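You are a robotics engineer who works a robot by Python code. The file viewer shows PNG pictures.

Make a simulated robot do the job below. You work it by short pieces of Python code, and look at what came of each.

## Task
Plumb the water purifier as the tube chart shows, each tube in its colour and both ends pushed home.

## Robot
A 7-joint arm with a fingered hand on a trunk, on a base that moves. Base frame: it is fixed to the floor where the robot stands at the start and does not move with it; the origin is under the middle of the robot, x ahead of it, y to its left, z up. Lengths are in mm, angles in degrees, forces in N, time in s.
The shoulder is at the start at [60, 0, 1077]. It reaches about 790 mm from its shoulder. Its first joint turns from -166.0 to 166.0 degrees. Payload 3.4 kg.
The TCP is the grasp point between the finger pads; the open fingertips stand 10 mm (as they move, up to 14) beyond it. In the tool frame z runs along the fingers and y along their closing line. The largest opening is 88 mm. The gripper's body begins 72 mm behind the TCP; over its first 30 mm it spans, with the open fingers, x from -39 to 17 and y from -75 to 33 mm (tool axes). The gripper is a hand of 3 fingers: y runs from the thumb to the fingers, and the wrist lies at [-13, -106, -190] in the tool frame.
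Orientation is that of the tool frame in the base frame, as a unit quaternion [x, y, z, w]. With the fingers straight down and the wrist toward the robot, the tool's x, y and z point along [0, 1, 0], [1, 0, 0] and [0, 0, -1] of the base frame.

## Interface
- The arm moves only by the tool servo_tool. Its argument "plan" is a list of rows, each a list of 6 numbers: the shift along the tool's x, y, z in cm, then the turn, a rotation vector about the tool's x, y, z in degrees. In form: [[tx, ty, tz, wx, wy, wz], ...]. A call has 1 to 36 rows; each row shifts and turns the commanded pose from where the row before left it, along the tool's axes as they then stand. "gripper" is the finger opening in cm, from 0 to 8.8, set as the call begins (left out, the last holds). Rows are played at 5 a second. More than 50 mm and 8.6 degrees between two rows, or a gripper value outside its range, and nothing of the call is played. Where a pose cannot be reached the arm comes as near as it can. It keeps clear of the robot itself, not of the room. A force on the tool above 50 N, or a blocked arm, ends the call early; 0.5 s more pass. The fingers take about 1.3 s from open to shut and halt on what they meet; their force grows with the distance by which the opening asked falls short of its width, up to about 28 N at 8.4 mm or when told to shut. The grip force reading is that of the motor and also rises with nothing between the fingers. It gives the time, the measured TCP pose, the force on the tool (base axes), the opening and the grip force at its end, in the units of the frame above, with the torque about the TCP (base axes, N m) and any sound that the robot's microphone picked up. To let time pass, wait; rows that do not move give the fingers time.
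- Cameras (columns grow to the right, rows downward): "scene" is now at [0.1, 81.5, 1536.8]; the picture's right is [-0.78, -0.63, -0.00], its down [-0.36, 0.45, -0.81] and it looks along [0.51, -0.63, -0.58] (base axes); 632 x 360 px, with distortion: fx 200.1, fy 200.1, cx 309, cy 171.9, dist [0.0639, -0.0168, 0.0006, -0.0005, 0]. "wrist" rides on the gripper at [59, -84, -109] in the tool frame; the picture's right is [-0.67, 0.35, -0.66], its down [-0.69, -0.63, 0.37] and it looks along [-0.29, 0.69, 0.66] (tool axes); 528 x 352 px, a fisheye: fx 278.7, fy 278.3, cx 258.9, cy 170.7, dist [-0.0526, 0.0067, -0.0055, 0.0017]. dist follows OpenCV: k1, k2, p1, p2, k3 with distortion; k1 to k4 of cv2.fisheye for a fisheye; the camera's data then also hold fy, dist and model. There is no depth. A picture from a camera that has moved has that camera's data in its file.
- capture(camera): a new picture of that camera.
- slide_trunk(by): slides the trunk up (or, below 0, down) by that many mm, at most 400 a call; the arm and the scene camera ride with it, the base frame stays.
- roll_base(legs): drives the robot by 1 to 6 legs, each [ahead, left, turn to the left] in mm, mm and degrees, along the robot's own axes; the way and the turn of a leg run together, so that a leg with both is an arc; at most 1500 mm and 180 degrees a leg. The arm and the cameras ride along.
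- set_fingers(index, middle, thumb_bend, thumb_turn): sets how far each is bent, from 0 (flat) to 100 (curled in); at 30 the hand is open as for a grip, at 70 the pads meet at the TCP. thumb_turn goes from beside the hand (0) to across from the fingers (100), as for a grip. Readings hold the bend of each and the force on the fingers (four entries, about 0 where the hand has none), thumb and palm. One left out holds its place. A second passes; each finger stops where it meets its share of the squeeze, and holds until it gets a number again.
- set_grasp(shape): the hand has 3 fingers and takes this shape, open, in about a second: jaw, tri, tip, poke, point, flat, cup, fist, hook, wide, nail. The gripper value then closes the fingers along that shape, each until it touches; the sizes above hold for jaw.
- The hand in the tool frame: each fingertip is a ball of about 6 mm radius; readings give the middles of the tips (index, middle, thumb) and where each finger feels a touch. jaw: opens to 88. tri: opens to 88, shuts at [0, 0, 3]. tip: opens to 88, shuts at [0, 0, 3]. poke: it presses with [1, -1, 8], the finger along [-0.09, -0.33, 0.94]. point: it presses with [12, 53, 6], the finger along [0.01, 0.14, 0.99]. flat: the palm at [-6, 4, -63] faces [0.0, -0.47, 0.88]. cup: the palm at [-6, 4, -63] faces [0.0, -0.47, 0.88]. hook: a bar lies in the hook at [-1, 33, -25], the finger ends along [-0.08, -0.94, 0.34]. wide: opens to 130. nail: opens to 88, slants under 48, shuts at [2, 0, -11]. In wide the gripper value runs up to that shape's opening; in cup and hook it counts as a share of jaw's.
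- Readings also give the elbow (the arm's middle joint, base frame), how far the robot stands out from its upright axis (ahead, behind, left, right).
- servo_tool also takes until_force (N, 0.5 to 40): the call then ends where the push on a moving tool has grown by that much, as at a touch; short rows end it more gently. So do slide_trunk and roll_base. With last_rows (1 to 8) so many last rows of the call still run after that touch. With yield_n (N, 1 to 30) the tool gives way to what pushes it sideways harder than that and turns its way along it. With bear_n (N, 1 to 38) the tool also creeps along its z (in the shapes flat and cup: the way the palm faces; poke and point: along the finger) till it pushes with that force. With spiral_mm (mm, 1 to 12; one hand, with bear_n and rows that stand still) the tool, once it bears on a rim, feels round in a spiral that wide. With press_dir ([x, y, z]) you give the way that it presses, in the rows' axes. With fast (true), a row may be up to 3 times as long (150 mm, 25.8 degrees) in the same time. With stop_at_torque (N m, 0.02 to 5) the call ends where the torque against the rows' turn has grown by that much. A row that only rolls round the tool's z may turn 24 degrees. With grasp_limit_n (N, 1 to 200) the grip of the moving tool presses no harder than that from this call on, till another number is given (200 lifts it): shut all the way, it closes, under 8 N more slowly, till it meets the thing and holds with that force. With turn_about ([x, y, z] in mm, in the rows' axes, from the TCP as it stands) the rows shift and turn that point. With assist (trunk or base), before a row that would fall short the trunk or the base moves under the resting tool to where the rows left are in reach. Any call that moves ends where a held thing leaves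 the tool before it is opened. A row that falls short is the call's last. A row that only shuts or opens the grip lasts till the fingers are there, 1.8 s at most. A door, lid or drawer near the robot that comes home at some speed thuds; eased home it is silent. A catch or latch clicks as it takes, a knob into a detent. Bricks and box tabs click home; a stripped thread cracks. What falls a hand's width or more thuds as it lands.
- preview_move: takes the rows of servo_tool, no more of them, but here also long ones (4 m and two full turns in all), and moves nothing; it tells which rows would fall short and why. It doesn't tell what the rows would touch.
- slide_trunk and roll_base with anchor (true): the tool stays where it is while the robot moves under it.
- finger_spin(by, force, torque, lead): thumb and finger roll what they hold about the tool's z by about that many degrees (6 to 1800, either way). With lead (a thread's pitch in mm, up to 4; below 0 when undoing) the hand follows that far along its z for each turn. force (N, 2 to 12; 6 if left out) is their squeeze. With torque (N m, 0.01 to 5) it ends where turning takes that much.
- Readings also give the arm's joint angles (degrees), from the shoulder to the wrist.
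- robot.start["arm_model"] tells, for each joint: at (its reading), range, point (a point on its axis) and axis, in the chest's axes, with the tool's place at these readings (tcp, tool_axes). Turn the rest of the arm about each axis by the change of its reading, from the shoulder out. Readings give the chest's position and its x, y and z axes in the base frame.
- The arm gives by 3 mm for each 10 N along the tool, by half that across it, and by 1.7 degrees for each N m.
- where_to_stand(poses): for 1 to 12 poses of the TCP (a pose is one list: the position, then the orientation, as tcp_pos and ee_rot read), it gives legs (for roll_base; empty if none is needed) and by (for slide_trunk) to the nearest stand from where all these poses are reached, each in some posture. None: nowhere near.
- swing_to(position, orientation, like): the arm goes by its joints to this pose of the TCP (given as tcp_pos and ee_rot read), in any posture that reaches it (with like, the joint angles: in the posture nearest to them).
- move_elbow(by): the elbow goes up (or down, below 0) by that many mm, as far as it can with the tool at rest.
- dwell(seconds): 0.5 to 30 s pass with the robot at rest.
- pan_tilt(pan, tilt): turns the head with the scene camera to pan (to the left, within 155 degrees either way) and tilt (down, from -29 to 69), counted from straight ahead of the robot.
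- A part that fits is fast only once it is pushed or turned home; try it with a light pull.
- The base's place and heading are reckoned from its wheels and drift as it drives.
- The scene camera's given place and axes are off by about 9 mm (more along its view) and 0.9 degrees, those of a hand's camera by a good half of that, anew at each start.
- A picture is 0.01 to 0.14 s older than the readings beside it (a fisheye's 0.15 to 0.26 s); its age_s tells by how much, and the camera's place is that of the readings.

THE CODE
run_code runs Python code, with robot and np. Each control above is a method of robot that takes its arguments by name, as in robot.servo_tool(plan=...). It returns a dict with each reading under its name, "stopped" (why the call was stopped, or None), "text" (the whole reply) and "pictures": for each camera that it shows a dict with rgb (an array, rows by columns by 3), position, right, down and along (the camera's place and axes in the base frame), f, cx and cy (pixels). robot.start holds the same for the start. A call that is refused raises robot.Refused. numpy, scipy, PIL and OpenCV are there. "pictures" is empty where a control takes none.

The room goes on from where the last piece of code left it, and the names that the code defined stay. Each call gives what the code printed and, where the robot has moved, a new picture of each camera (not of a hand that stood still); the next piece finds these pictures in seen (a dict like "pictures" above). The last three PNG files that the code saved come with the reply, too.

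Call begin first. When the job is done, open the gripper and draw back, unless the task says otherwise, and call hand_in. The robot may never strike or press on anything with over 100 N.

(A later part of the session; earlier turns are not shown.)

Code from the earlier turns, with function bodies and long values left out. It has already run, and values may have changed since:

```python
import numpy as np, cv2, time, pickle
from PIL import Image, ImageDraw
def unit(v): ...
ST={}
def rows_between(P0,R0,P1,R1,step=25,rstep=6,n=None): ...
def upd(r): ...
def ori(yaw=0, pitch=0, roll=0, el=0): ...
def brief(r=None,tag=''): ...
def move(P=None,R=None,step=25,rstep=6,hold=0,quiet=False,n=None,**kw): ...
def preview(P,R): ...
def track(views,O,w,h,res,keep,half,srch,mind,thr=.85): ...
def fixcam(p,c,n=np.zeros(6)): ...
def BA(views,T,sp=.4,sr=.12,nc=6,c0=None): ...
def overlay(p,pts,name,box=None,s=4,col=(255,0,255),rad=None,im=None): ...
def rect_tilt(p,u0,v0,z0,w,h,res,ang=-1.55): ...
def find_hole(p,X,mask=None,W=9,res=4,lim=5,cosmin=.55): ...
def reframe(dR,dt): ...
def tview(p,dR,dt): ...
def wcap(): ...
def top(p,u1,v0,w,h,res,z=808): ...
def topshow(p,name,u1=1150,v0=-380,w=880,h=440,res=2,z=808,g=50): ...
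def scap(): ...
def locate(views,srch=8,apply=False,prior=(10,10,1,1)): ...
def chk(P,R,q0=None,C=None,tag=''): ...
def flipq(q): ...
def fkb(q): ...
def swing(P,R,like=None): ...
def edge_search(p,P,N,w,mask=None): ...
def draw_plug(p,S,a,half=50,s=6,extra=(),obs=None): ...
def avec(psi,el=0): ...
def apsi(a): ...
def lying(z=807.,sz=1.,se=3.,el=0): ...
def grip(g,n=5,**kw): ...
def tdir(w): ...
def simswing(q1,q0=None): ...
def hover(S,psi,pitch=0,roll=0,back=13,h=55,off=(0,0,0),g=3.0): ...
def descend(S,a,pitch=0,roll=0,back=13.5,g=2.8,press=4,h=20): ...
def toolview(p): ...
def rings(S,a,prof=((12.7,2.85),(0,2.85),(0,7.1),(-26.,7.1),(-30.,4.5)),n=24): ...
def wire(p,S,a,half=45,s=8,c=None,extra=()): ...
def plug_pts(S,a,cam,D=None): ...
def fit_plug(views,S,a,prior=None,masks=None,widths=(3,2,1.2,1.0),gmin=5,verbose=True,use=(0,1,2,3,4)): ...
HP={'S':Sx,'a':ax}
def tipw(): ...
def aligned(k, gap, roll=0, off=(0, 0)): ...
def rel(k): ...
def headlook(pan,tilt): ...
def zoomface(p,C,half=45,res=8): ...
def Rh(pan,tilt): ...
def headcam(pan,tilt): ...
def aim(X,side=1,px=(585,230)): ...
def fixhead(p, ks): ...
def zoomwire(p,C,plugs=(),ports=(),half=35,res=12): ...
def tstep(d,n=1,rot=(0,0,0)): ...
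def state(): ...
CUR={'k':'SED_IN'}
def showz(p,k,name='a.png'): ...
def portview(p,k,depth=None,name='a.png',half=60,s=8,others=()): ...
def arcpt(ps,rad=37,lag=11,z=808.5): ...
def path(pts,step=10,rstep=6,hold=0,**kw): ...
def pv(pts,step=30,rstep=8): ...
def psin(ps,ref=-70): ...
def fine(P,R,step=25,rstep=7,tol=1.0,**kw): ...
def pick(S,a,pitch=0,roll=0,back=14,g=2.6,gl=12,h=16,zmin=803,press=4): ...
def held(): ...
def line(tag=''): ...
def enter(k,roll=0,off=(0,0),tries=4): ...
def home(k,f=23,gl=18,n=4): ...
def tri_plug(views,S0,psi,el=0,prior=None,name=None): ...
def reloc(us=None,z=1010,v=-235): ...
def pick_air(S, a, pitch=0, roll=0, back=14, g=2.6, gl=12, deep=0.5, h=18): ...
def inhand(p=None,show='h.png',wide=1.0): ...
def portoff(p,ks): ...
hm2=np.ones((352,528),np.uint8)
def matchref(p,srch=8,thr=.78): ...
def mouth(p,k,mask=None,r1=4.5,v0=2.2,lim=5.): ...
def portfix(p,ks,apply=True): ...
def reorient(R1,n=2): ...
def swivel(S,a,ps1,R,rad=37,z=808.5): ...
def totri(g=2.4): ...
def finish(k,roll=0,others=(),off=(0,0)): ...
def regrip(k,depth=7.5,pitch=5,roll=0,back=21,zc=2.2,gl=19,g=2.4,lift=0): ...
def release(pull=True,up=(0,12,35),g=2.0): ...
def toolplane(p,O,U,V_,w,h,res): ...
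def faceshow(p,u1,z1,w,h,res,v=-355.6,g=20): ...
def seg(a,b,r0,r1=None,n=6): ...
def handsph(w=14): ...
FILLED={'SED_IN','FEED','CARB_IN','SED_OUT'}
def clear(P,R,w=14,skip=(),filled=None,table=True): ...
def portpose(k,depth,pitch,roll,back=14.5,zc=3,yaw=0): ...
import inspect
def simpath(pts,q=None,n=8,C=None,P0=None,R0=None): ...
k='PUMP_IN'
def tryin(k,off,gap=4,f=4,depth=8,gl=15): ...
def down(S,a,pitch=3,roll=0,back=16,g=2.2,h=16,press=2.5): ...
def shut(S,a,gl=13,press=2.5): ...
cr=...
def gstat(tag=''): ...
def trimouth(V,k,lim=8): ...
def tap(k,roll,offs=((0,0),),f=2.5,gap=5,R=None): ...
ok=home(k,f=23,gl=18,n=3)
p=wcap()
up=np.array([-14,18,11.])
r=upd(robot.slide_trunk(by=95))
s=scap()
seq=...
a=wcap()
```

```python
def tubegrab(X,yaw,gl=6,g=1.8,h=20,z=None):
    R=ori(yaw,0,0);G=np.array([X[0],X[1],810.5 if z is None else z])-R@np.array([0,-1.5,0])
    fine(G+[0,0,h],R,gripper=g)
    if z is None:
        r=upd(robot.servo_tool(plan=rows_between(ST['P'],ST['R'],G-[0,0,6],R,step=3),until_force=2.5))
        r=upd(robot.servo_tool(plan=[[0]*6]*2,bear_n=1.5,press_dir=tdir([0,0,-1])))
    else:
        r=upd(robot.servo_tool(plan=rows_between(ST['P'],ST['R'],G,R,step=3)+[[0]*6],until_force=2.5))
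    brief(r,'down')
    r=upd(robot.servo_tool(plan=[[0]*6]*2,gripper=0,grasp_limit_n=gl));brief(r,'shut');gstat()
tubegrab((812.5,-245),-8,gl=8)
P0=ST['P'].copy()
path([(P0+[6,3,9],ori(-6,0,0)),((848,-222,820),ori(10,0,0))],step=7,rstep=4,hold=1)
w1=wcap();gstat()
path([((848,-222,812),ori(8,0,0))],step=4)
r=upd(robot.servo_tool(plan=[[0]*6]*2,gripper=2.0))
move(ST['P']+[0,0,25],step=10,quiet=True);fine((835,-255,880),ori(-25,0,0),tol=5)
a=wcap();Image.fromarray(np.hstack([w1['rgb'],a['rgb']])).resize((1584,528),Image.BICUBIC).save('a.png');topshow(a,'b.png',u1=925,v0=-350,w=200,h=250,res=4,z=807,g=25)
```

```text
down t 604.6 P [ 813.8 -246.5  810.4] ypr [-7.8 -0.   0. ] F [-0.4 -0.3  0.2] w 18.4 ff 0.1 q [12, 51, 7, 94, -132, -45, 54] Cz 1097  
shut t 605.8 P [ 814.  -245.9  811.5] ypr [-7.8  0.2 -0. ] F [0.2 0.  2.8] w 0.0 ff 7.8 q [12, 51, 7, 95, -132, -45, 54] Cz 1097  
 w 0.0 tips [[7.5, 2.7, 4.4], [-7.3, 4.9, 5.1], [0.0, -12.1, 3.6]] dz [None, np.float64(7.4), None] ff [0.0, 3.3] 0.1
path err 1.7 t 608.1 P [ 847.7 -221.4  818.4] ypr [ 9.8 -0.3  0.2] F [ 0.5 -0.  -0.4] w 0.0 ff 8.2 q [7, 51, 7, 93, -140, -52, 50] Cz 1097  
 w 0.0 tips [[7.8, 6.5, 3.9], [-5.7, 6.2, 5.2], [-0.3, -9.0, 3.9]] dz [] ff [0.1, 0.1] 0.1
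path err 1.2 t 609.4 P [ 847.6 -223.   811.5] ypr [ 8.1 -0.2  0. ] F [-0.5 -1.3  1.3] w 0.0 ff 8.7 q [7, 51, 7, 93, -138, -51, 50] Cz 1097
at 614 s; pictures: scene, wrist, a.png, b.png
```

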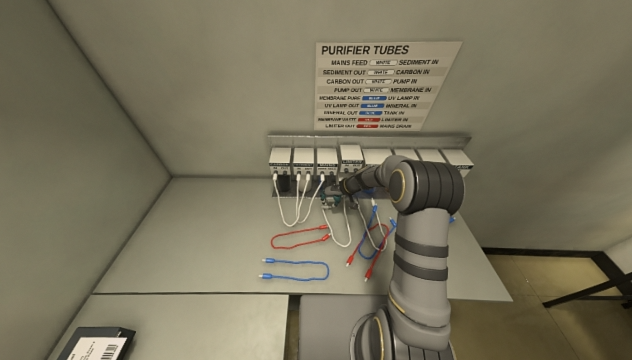

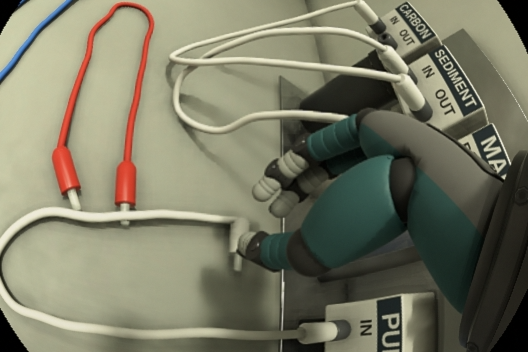

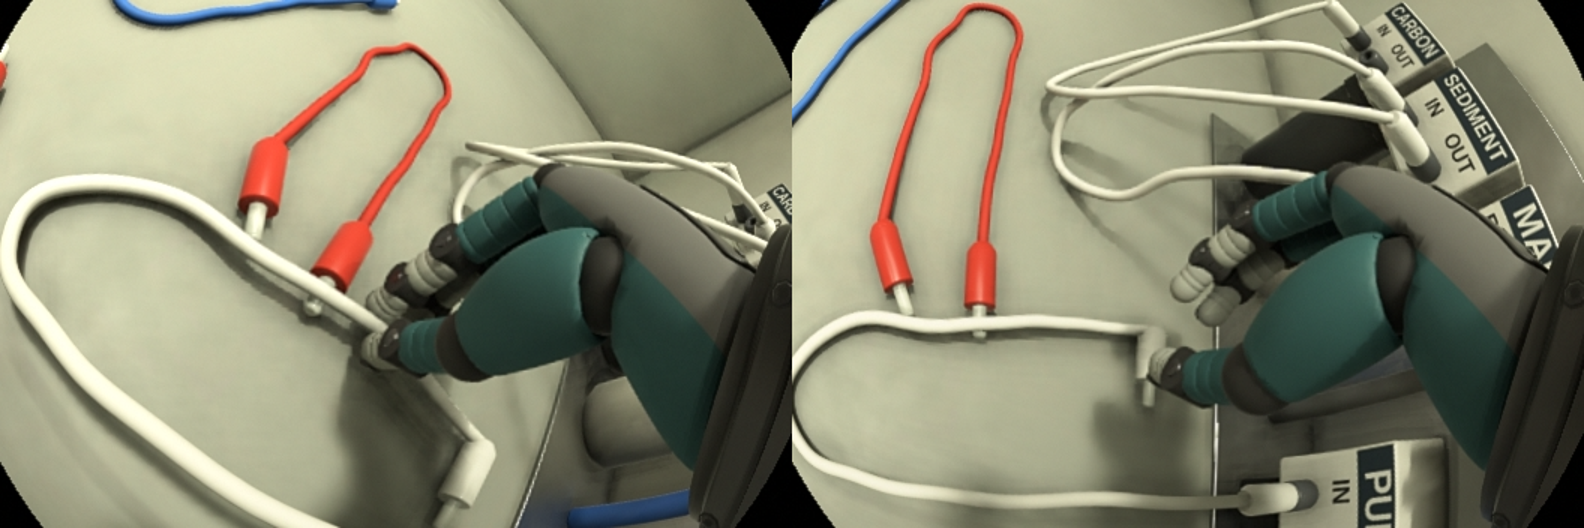

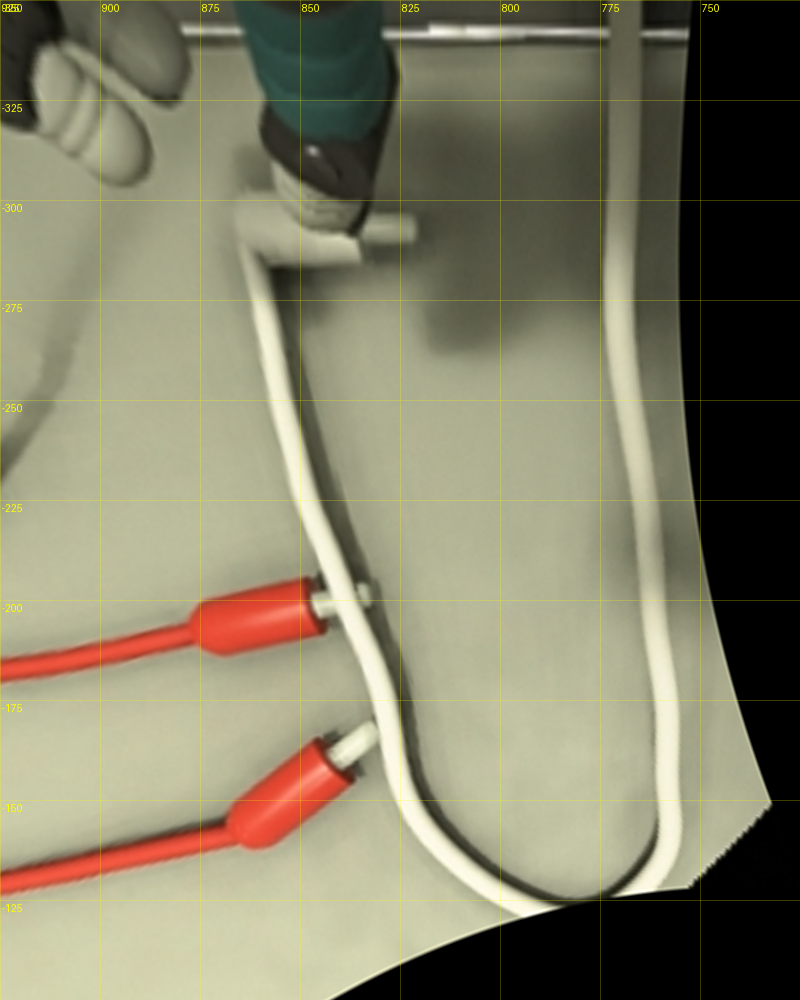

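```python
H=np.array([828,-282,865.]);Rh=ori(-90,0,0)
print(clear(H,Rh,w=20),clear(np.array([849,-293,812.]),ori(-92,0,0),w=20))
pts=[((828,-262,880),ori(-55,0,0)),(H,Rh)]
if pv(pts+[((849,-293,812.),ori(-92,0,0))]):
    path(pts,step=15,rstep=6,hold=2)
    a=wcap();S,av=fit_plug([a],[835,-292,807],avec(-92),prior=lying(sz=.3,se=2),masks=[hm2],use=(0,1,2,3),widths=(2,1.2,1.0))
    Image.fromarray(draw_plug(a,S,av)).save('a.png')
```

```text
[(27.9, 'FEED', 'palm'), (31.2, 'DRAIN', 'palm'), (34.2, 'PUMP_IN', 'finger')] [(2.0, 'table', 'thumb'), (43.3, 'FEED', 'wrist'), (45.2, 'PUMP_IN', 'palm')]
every row is in reach
path err 0.8 t 616.2 P [ 828.7 -281.9  865.4] ypr [-90.   -0.3   0. ] F [ 0.5 -0.5  0.5] w 21.5 ff 0.0 q [-28, 35, -20, 115, -33, -4, 50] Cz 1099  
fit S [ 832.2  -291.09  807.05] a [-0.999, 0.018, 0.036] psi,el [-91.1   2.1] n [[20, 10, 6, 3, 0]] rms 0.43
at 616 s; pictures: scene, wrist, a.png
```

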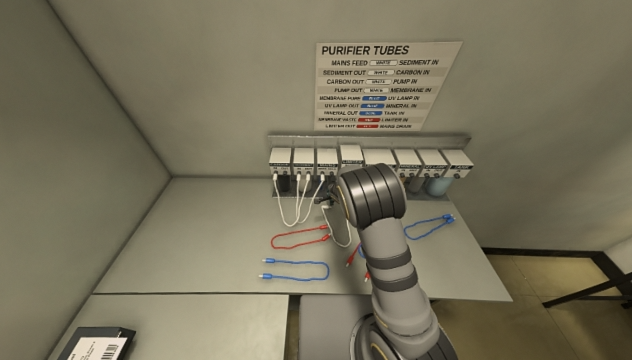

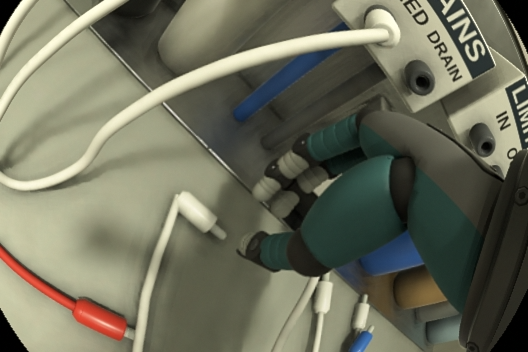

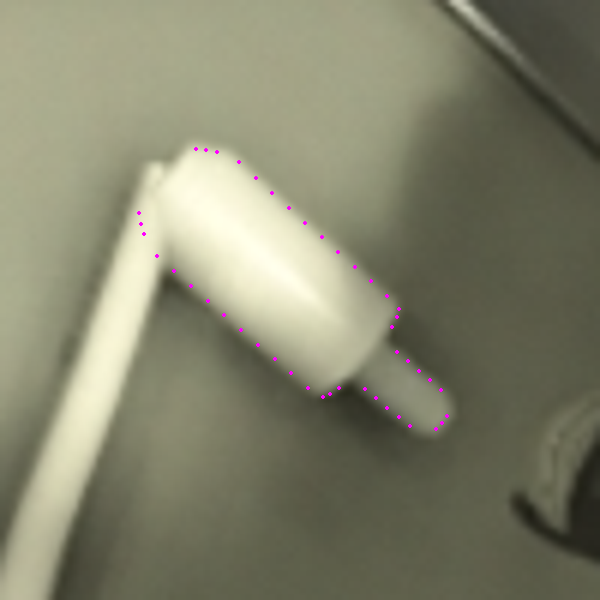

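```python
def pick2(S,a,pitch=2,back=16,g=2.1,gl=13,h=16,up=2.0,lift=22,zmax=813.5):
    a=avec(apsi(a)[0]);p=down(S,a,pitch=pitch,back=back,g=g,h=h,press=1.5);ST['wdown']=p
    if ST['P'][2]>zmax:print('NOT DOWN');return False
    St=(S-ST['P'])@ST['R'];at=a@ST['R']
    r=upd(robot.servo_tool(plan=tstep((0,0,up),1)+[[0]*6]*2))
    r=upd(robot.servo_tool(plan=[[0]*6]*2,gripper=0,grasp_limit_n=gl));brief(r,'shut');gstat()
    at[1]=0;HP['a']=unit(at);HP['S']=np.array([St[0]+1.5,-1.9,2.6+HP['a'][2]*abs(St[0])]);CUR['t0']=r['time']
    if r['gripper_width']<4:return False
    if lift:
        move(ST['P']+[0,0,lift],step=8,quiet=True);wcap();print('pred',HP['S'].round(1));inhand();gstat()
    return held()
print(pick2(S,av,pitch=2,back=15,g=2.0))
```

```text
down t 620.8 P [ 847.2 -293.2  811.2] ypr [-90.9   2.1  -0.1] F [0.3 0.2 0.8] w 21.4 ff 0.1 q [-38, 49, -28, 107, -25, -7, 52] Cz 1099  
    [1.0, 0.1, 0.0, 0.1, 0.0, 0.1] [[10.4, 16.6, 9.9], None, None]
   predicted in tool [-14.8  -1.9   4.7] [-1.   -0.    0.04]
shut t 622.7 P [ 846.6 -293.3  812.5] ypr [-90.9   2.1   0.1] F [0.2 0.4 0. ] w 10.1 ff 13.2 q [-38, 49, -28, 108, -25, -7, 52] Cz 1099  
 w 10.1 tips [[7.5, 10.8, 3.0], [-8.1, 10.1, 3.5], [-0.3, -12.0, 2.1]] dz [np.float64(-0.3), np.float64(-0.6), np.float64(2.1)] ff [5.8, 5.8] 10.8
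pred [-13.3  -1.9   3.1]
inhand S [-10.9  -1.1   4.2] zc 3.9 yaw 0.2 pitch 1.6 grid [  4.   2. -11.] sc 4.93 w 10.2 touch z [4.4, 2.9, 4.7]
 w 10.2 tips [[7.0, 9.7, 2.7], [-8.1, 10.1, 3.5], [-0.3, -12.0, 2.1]] dz [np.float64(1.7), np.float64(-0.6), np.float64(2.6)] ff [5.7, 5.5] 10.9
True
at 624 s; pictures: scene, wrist, h.png
```

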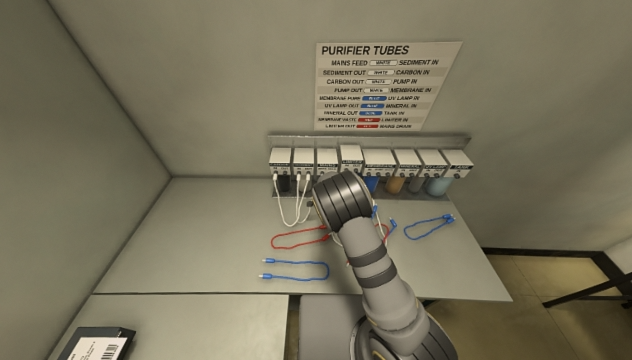

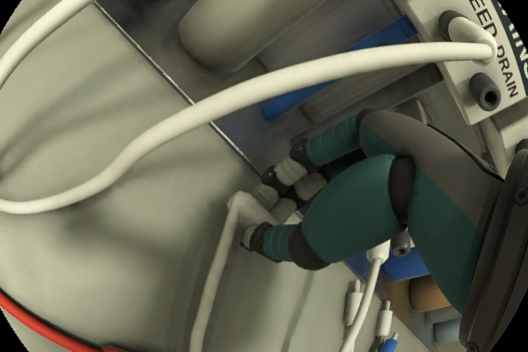

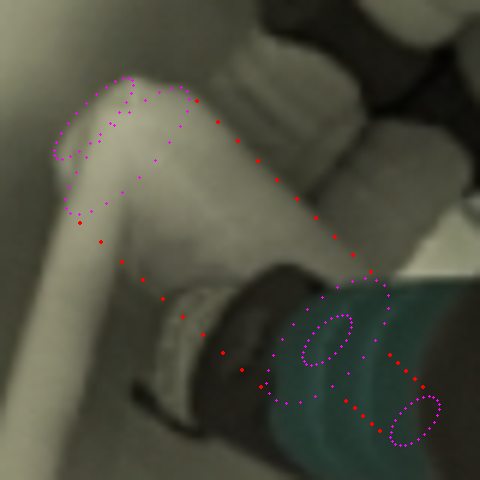

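```python
def rebite(dx=5,up=1.5,gl=13,g=1.9):
    r=upd(robot.servo_tool(plan=rows_between(ST['P'],ST['R'],np.array([ST['P'][0],ST['P'][1],806]),ST['R'],step=3),until_force=2));brief(r,'down')
    r=upd(robot.servo_tool(plan=[[0]*6]*2,gripper=g))
    d=ST['R'][:,0]*[1,1,0]*dx+[0,0,1]
    r=upd(robot.servo_tool(plan=tstep(d,2)+[[0]*6]))
    r=upd(robot.servo_tool(plan=[[0]*6]*4,bear_n=2,press_dir=tdir([0,0,-1])));brief(r,'touch');ST['wdown']=wcap()
    r=upd(robot.servo_tool(plan=tstep((0,0,up),1)+[[0]*6]*2))
    r=upd(robot.servo_tool(plan=[[0]*6]*2,gripper=0,grasp_limit_n=gl));brief(r,'shut');gstat()
    HP['S']=HP['S']-[dx,0,0];HP['S'][2]=3
    if r['gripper_width']<4:return False
    move(ST['P']+[0,0,22],step=8,quiet=True);wcap();print('pred',HP['S'].round(1));inhand();gstat();return held()
pts=[((835,-275,832),ori(-55,2,0)),((835,-262,822),ori(-12,2,0))]
if pv(pts):
    path(pts,step=10,rstep=6,hold=1)
    if held():print(rebite(5))
Image.fromarray(np.hstack([cr(ST['wdown']),cr(ST['w'])])).save('a.png')
```

```text
every row is in reach
path err 2.2 t 627.2 P [ 834.4 -262.3  819.9] ypr [-12.2   2.   -0. ] F [-0.1 -0.7  0.2] w 9.6 ff 13.2 q [-2, 50, -7, 95, -116, -47, 50] Cz 1099  
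down t 628.8 P [ 835.  -262.7  812.4] ypr [-12.4   2.   -0. ] F [-0.   0.3 -0.3] w 9.7 ff 12.8 q [-2, 51, -7, 94, -115, -47, 49] Cz 1099 stopped in row 5: the force on the tool changed by as much as was asked; the commanded pose now lies on the row's line, as far along as the tool got ["stopped in row 5: the force on the tool changed by as much as was asked; the commanded pose now lies on the row's line, as far along as the tool got"]
touch t 632.1 P [ 835.  -258.3  812. ] ypr [-12.3   1.8  -0. ] F [0.6 0.3 0.3] w 16.4 ff 0.1 q [-2, 50, -7, 96, -114, -46, 48] Cz 1099  
shut t 633.8 P [ 834.8 -255.5  811.6] ypr [-12.3   1.8  -0. ] F [-0.8 -0.9 -0.7] w 9.0 ff 13.3 q [-2, 50, -7, 96, -114, -46, 48] Cz 1099  
 w 9.0 tips [[7.4, 10.9, 3.7], [-7.2, 11.2, 2.4], [-1.2, -10.7, 1.8]] dz [np.float64(0.3), np.float64(0.8), np.float64(1.0)] ff [6.3, 5.8] 11.9
pred [-15.9  -1.1   3. ]
inhand S [-14.1  -0.4   5. ] zc 3.6 yaw 0.3 pitch 5.7 grid [  3.25   8.   -14.  ] sc 6.07 w 8.9 touch z [4.8, 2.4, 3.7]
 w 8.9 tips [[7.4, 10.9, 3.7], [-8.1, 10.0, 2.9], [-0.9, -11.0, 2.6]] dz [np.float64(1.1), np.float64(-0.5), np.float64(1.1)] ff [6.7, 5.8] 12.3
True
at 635 s; pictures: scene, wrist, h.png, a.png
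```

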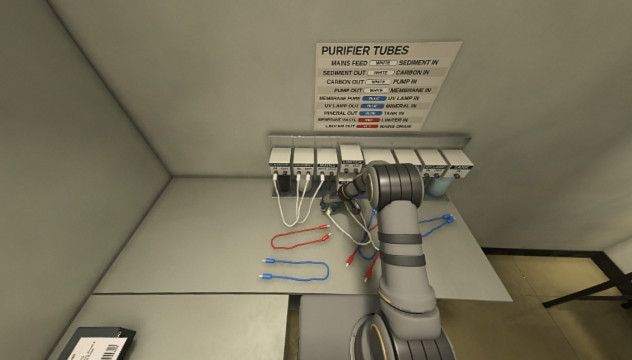

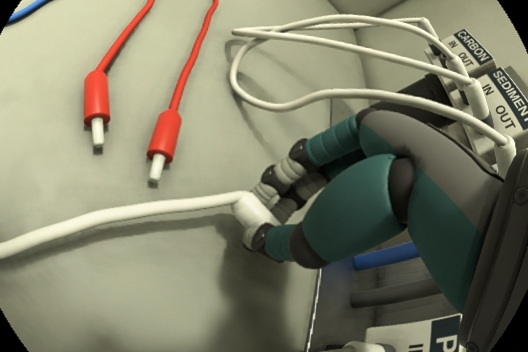

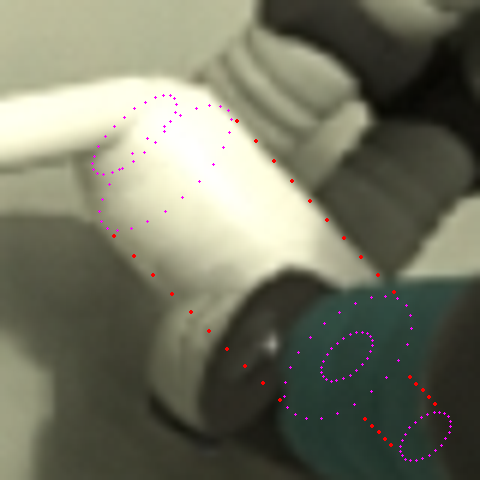

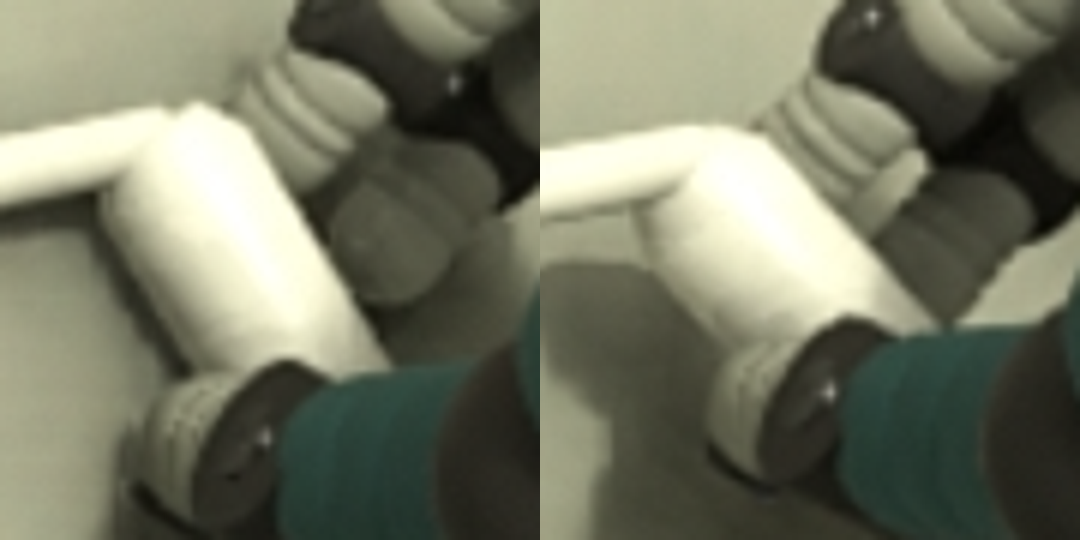

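```python
HP['S'][0]=-13.2
k='CARB_OUT';CUR['k']=k
print(clear(*aligned(k,-11.5,-12),w=20,skip=[k]))
pts=[((812,-255,890),ori(-5,3,0)),((815,-255,1020),ori(0,4,-8)),((1015,-268,1020),ori(0,4,-12)),aligned(k,28,-12)]
simpath(pts+[aligned(k,-14,-12)])
if pv(pts+[aligned(k,-14,-12)]):
    path(pts,step=20,hold=1);gstat()
    p=wcap();inhand();z=portfix(p,[k],apply=False);portview(p,k,-rel(k)[1],half=90,s=5,others=('CARB_IN','SED_IN'));print(rel(k))
```

```text
[(8.5, 'CARB_IN', 'finger'), (11.2, 'SED_IN', 'thumb'), (16.2, 'head1001', 'finger')]
[ 812. -255.  890.] q [  -2   40  -11   96 -124  -57   52] maxstep 1 err 0.1 elbow [ 751.  -10. 1277.] wrist [ 706. -248. 1080.]
[ 815. -255. 1020.] q [   0   28  -12   91 -127  -75   59] maxstep 2 err 0.0 elbow [ 742.   29. 1312.] wrist [ 684. -254. 1194.]
[1015. -268. 1020.] q [ -17   34   -3   83 -121  -59   74] maxstep 2 err 0.0 elbow [ 798.   15. 1295.] wrist [ 872. -267. 1184.]
[1021. -285.  964.] q [ -16   42   -2   81 -118  -54   67] maxstep 1 err 0.1 elbow [ 804.   -9. 1268.] wrist [ 878. -278. 1128.]
[1021. -327.  964.] q [ -15   52   -4   64 -121  -59   74] maxstep 2 err 0.2 elbow [ 809.  -34. 1233.] wrist [ 878. -320. 1128.]
every row is in reach
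path err 1.6 t 640.3 P [1020.6 -286.6  964.7] ypr [ -0.3   5.8 -12.2] F [ 0.3  0.1 -0.1] w 9.2 ff 12.9 q [-16, 42, -2, 80, -118, -54, 68] Cz 1099  
 w 9.2 tips [[6.4, 11.1, 3.1], [-8.1, 10.0, 2.9], [-0.9, -11.0, 2.6]] dz [np.float64(-0.7), np.float64(1.0), np.float64(0.7)] ff [6.9, 5.7] 12.9
inhand S [-12.2  -0.4   5.2] zc 4.0 yaw -0.1 pitch 5.7 grid [  4.   4. -13.] sc 6.08 w 9.2 touch z [2.4, 3.9, 3.3]
no mouth
[-0.3 27.7  0.7]
at 640 s; pictures: scene, wrist, h.png, a.png
```

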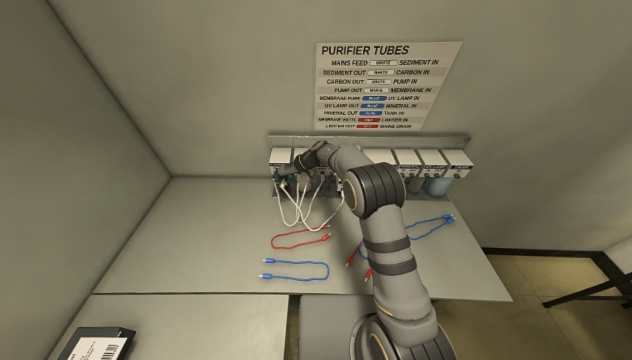

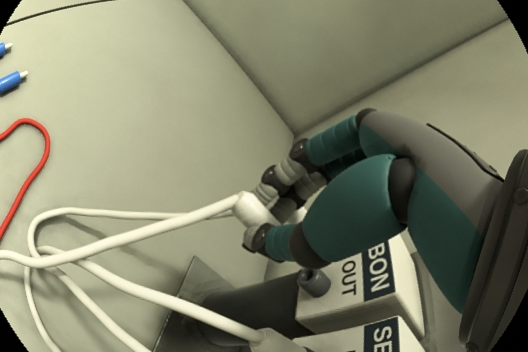

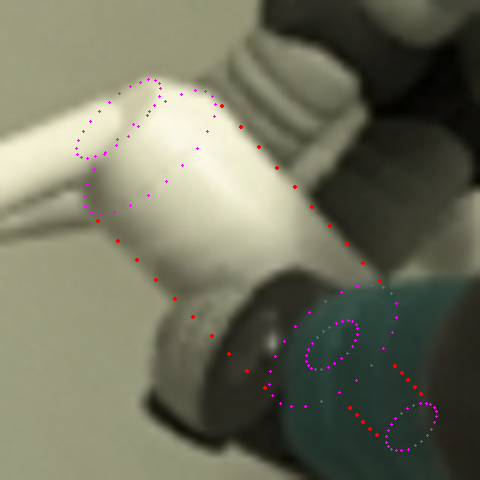

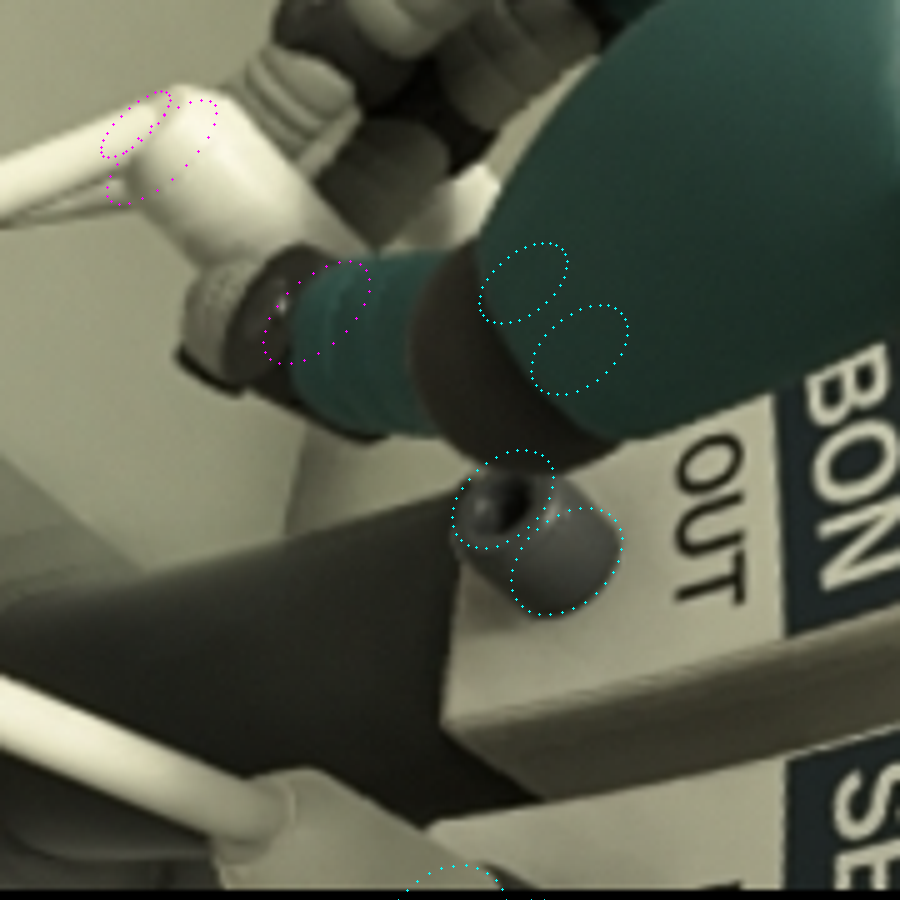

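```python
def enter2(k,roll,off=(0,0),gap=5):
    CUR['k']=k;P,R=aligned(k,gap,roll,off)
    if rel(k)[1]<gap-1.5: move(ST['P']+[0,gap-rel(k)[1],0],quiet=True)
    fine(P,R,step=10,tol=.8);line('pre')
    e=np.array([off[0],0,off[1]])-rel(k)*[1,0,1]
    r=upd(robot.servo_tool(plan=tstep(e*.5+[0,-1,0],1)+tstep((0,-(gap+5),0),8),until_force=3));line('in ')
    for f in (4,6,7):
        if not held():return False
        d=-rel(k)[1];F=ST['F']
        if d>4.5 and np.hypot(F[0],F[2])<2.0:return True
        if f==6 and d<0:return False
        l=np.array([F[0],0,F[2]]);n=np.linalg.norm(l);l=l/n*min(n*.6,1.3) if n>.9 else l*0
        r=upd(robot.servo_tool(plan=tstep(l,1)+[[0]*6]*3,bear_n=f,press_dir=tdir([0,-1,0])));line('adj %s'%l.round(1))
    return -rel(k)[1]>4
ok=enter2(k,-12,off=(-.3,-.2));print('entered',ok);gstat()
if ok:
    ok=home(k,n=3);print('snap',ok);gstat()
if ok:
    release();FILLED.add(k);portview(ST['wopen'],k,11.5,half=80,s=5)
else:
    p=wcap();inhand();portview(p,k,-rel(k)[1],half=80,s=5)
```

```text
pre t 642.2 tip [-1.   6.8  0.4] F [ 0.   0.  -0.2] T [0.01 0.02 0.01] w 9.2 x [6.4, -8.1, -0.9]  
in  t 644.5 tip [ 0.2 -2.3 -1.3] F [0.3 0.8 1. ] T [-0.01 -0.02  0.01] w 9.6 x [6.4, -8.1, -0.9] stopped in row 9: the force on the tool  
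adj [0.2 0.  0.6] t 645.8 tip [-0.6 -2.2 -0.7] F [-0.6  5.   0.3] T [ 0.07  0.02 -0.03] w 8.5 x [6.4, -8.1, -0.9]  
adj [-0.  0.  0.] t 646.9 tip [-0.8 -2.6 -1.1] F [-0.9  4.6  0.8] T [-0.    0.03 -0.01] w 8.5 x [6.4, -8.1, -0.9]  
adj [-0.5  0.   0.5] t 647.9 tip [-1.6 -5.3  0.8] F [ 0.2  4.5 -0.4] T [-0.01  0.04  0.01] w 8.5 x [6.4, -8.1, -0.9]  
entered True
 w 8.5 tips [[6.4, 11.1, 3.1], [-8.1, 10.0, 2.9], [-0.9, -11.0, 2.6]] dz [np.float64(0.0), np.float64(1.0), np.float64(0.4)] ff [6.7, 4.9] 12.7
push t 649.1 tip [ -0.4 -10.6  -0. ] F [-2.7 15.4  0.9] T [0.03 0.05 0.03] w 7.5 x [8.8, -9.6, 1.4]  
push t 650.3 tip [ -1.1 -14.8   1.6] F [-3.8 11.2  0.5] T [ 0.04  0.01 -0.02] w 7.7 x [7.6, -6.8, 3.5]  
push t 651.3 tip [ -2.3 -17.6   1. ] F [-3.5 17.2  0. ] T [ 0.05  0.04 -0.02] w 7.6 x [7.6, -6.8, 1.8]  snap
snap True
 w 7.6 tips [[7.6, 11.4, 3.5], [-6.8, 9.3, 3.3], [1.8, -11.3, 3.3]] dz [np.float64(0.7), np.float64(0.3), np.float64(0.4)] ff [7.5, 7.0] 17.7
ease t 651.8 tip [ -2.2 -15.1   0.6] F [-2.9 11.   0.3] T [ 0.05 -0.   -0.08] w 8.0 x [7.6, -6.8, 0.9]  
pull t 653.1 tip [ -3.8 -12.3   2.1] F [-1.3 -3.6  0.7] T [ 0.02 -0.01 -0.13] w 8.1 x [7.2, -7.1, -2.5]  
open t 654.5 tip [-2.  -9.7 -1.5] F [ 0.1 -0.1 -0.1] T [-0.    0.01  0.  ] w 19.9 x [7.4, -6.5, -0.8]
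at 656 s; pictures: scene, wrist, a.png
```

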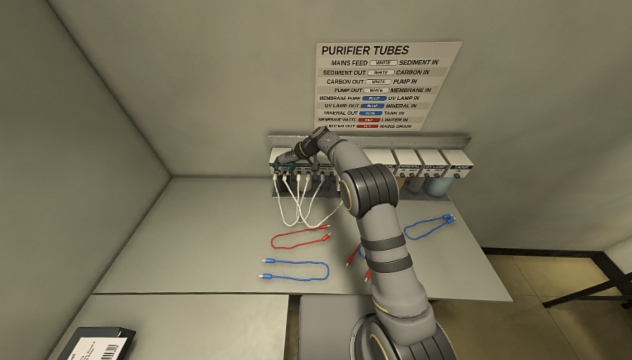

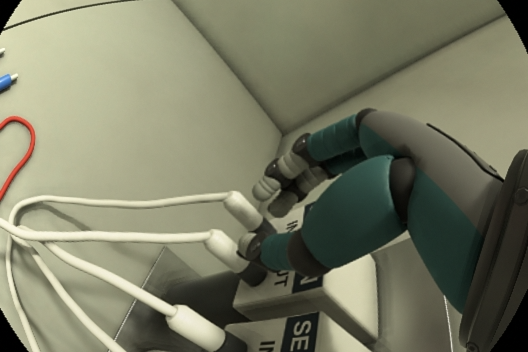

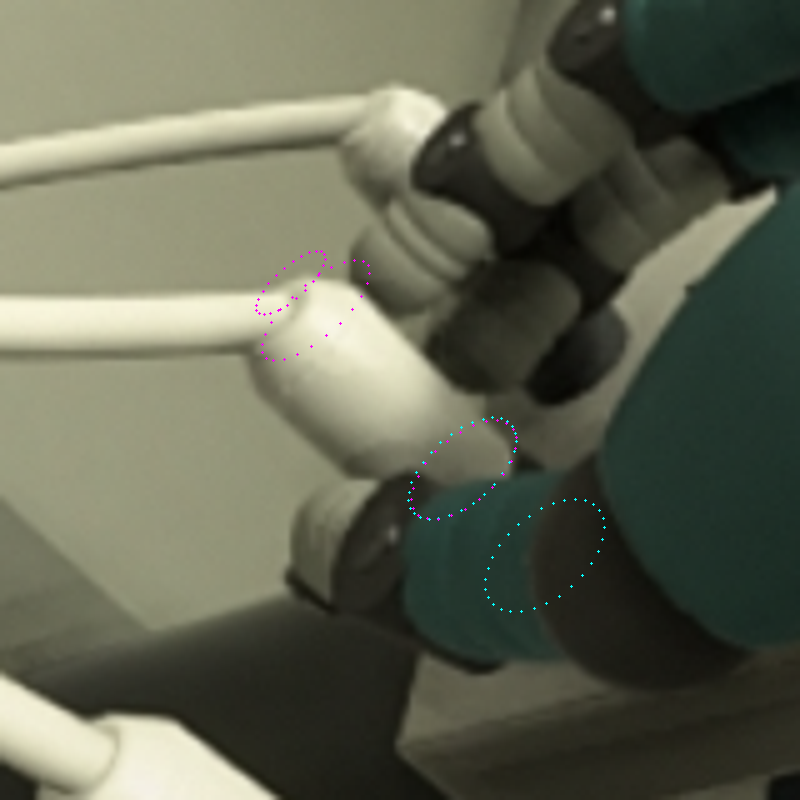

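```python
pts=[((1010,-270,1040),ori(0,4,-12)),((800,-230,1040),ori(-10,0,-5)),((720,-230,1000),ori(-15,0,10))]
simpath(pts)
if pv(pts):path(pts,step=25,hold=1)
a=wcap();s=scap()
Image.fromarray(a['rgb']).resize((1056,704),Image.BICUBIC).save('a.png');topshow(a,'b.png',u1=900,v0=-360,w=400,h=400,res=3,z=807,g=25);topshow(s,'c.png')
```

```text
[1010. -270. 1040.] q [ -17   33   -5   81 -122  -62   76] maxstep 2 err 0.1 elbow [ 798.   20. 1299.] wrist [ 867. -269. 1204.]
[ 800. -230. 1040.] q [  -3   20  -16   98 -129  -73   68] maxstep 4 err 0.0 elbow [ 746.   62. 1332.] wrist [ 678. -221. 1220.]
[ 720. -230. 1000.] q [  -3   23  -22   97 -141  -67   71] maxstep 2 err 0.2 elbow [ 744.   49. 1325.] wrist [ 648. -224. 1205.]
every row is in reach
path err 2.9 t 660.2 P [ 721.2 -227.4  999.6] ypr [-15.   -0.1  10. ] F [ 0.6 -0.9 -0.2] w 20.5 ff 0.2 q [-4, 24, -23, 97, -140, -67, 72] Cz 1098
at 660 s; pictures: scene, wrist, a.png, b.png, c.png
```

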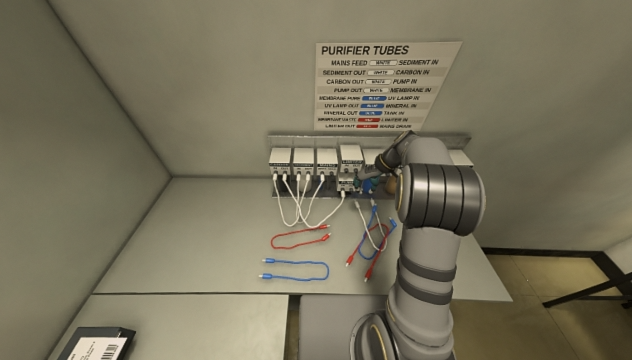

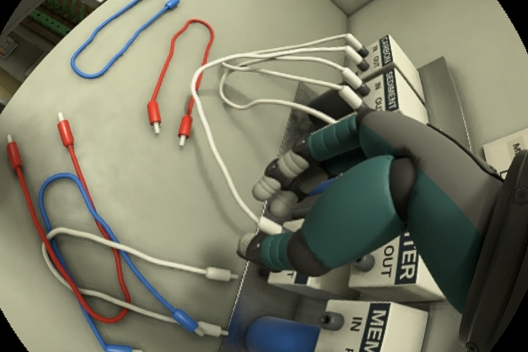

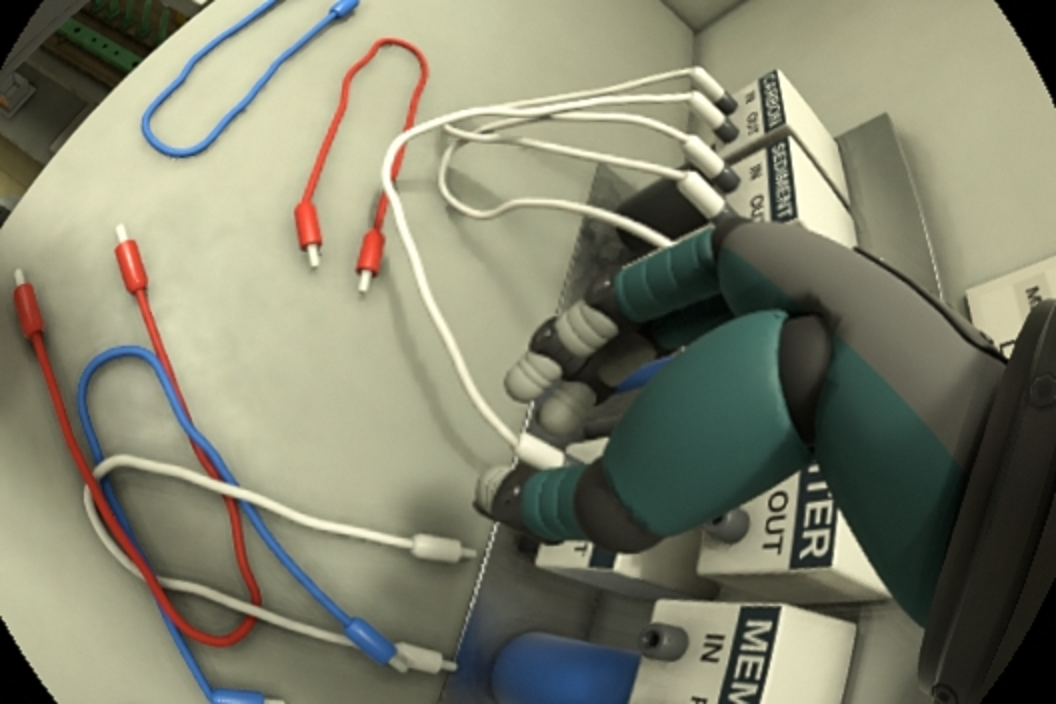

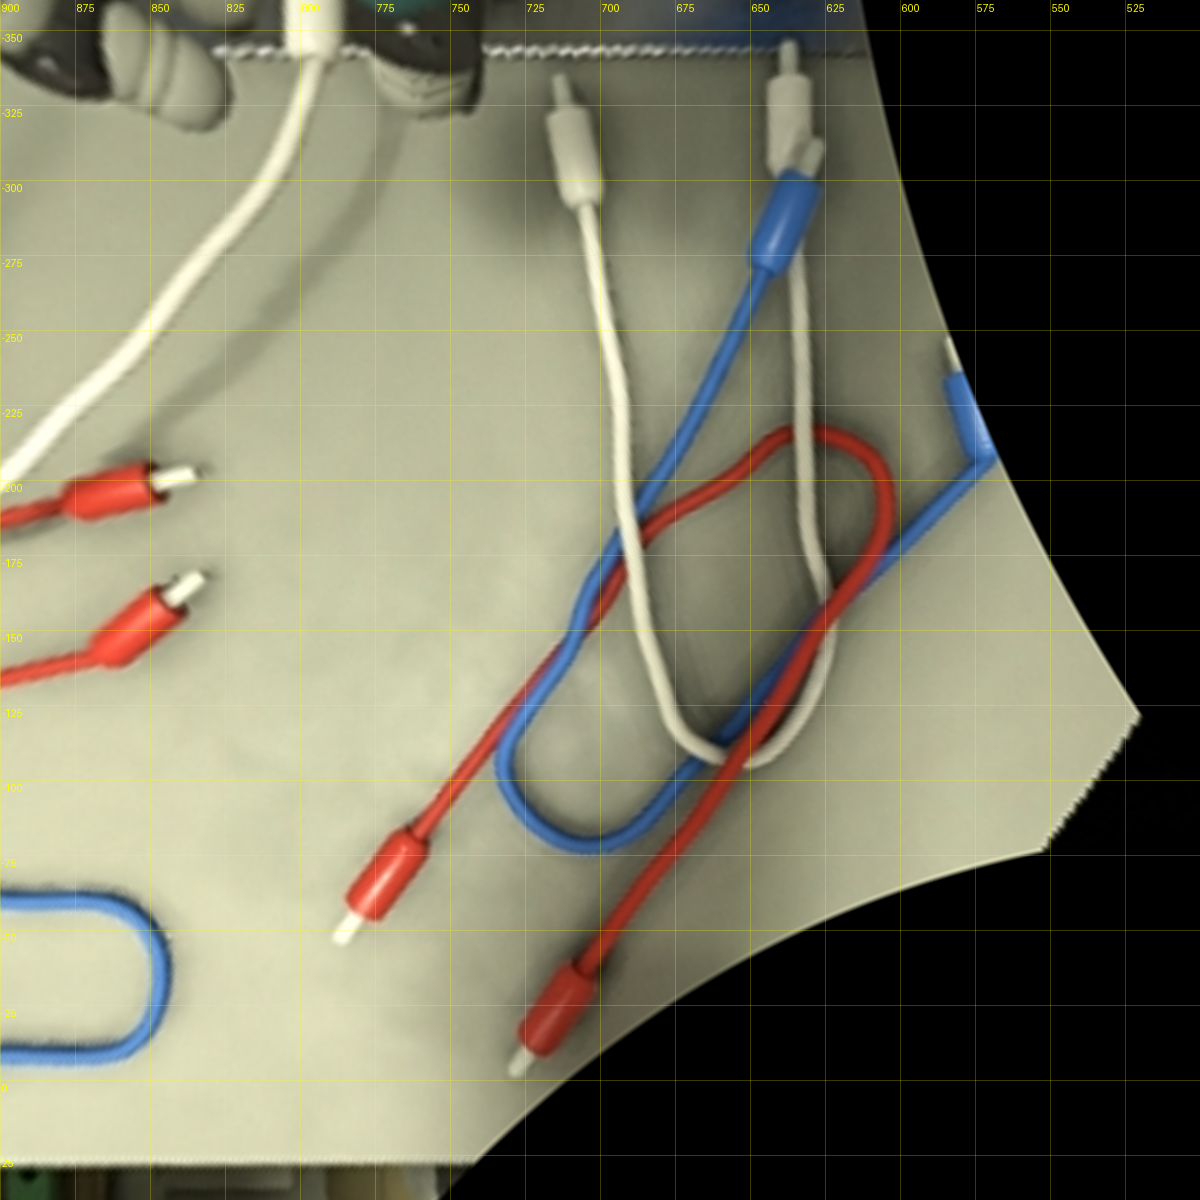

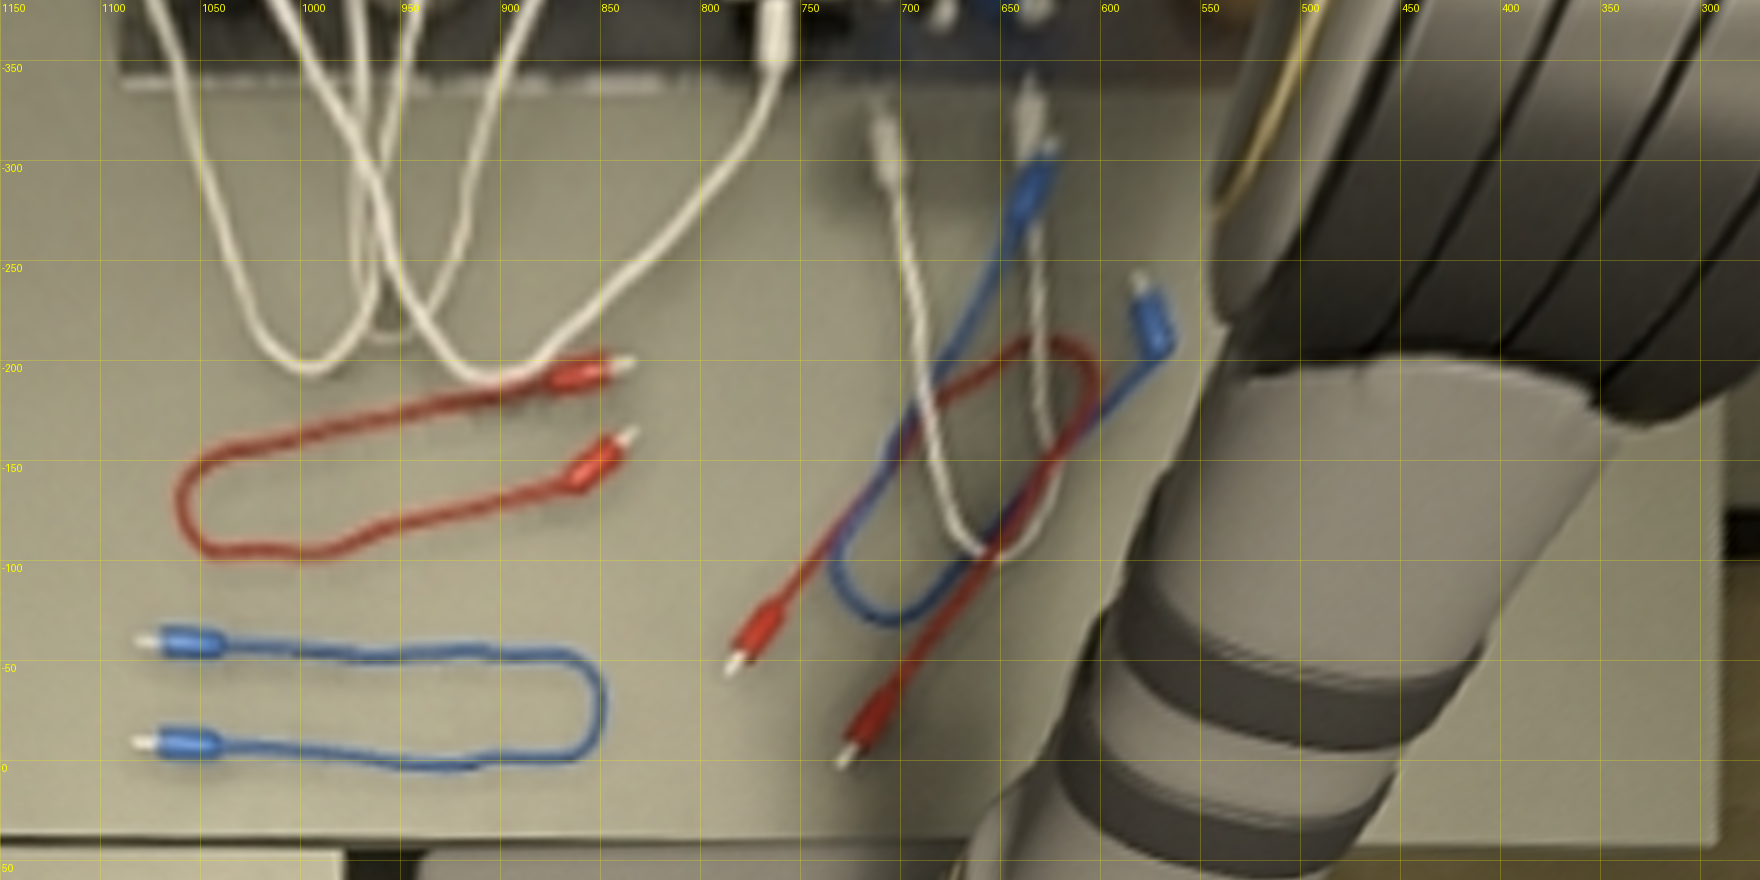

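```python
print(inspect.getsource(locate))
r=upd(robot.roll_base(legs=[[0,-130,0]]));brief(r);print(ST['C'])
u=ST['C'][0]
pts=[((u+10,-235,1010),ori(-45,0,-20)),((u+90,-235,1010),ori(-35,0,-20))]
pv(pts)
L=reloc([((u+10,-235,1010),(-45,0,-20)),((u+90,-235,1010),(-35,0,-20))])
Image.fromarray(np.hstack([q['rgb'] for q in L])).resize((1584,528),Image.BICUBIC).save('a.png')
```

```text
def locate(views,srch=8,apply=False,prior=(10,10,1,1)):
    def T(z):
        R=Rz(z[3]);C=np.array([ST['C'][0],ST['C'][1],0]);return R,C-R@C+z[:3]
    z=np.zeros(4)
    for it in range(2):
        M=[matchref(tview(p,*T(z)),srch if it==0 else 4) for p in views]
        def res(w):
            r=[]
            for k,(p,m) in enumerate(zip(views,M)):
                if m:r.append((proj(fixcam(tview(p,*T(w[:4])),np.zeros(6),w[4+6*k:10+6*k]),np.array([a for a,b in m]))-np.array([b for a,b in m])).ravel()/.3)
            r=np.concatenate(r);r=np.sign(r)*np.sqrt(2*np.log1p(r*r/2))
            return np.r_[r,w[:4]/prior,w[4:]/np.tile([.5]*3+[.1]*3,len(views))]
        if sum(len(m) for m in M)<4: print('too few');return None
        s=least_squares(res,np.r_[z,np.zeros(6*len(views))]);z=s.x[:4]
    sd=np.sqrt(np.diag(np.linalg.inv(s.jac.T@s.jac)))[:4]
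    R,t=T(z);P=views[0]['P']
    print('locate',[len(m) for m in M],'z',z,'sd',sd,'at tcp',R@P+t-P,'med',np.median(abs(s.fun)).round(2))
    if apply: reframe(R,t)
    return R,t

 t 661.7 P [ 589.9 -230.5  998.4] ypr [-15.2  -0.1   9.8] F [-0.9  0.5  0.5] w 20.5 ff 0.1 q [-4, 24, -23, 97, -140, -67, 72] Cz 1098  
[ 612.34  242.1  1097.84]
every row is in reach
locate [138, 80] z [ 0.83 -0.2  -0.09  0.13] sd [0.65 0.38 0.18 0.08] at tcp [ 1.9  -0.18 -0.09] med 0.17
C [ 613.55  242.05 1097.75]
at 665 s; pictures: scene, wrist, a.png
```

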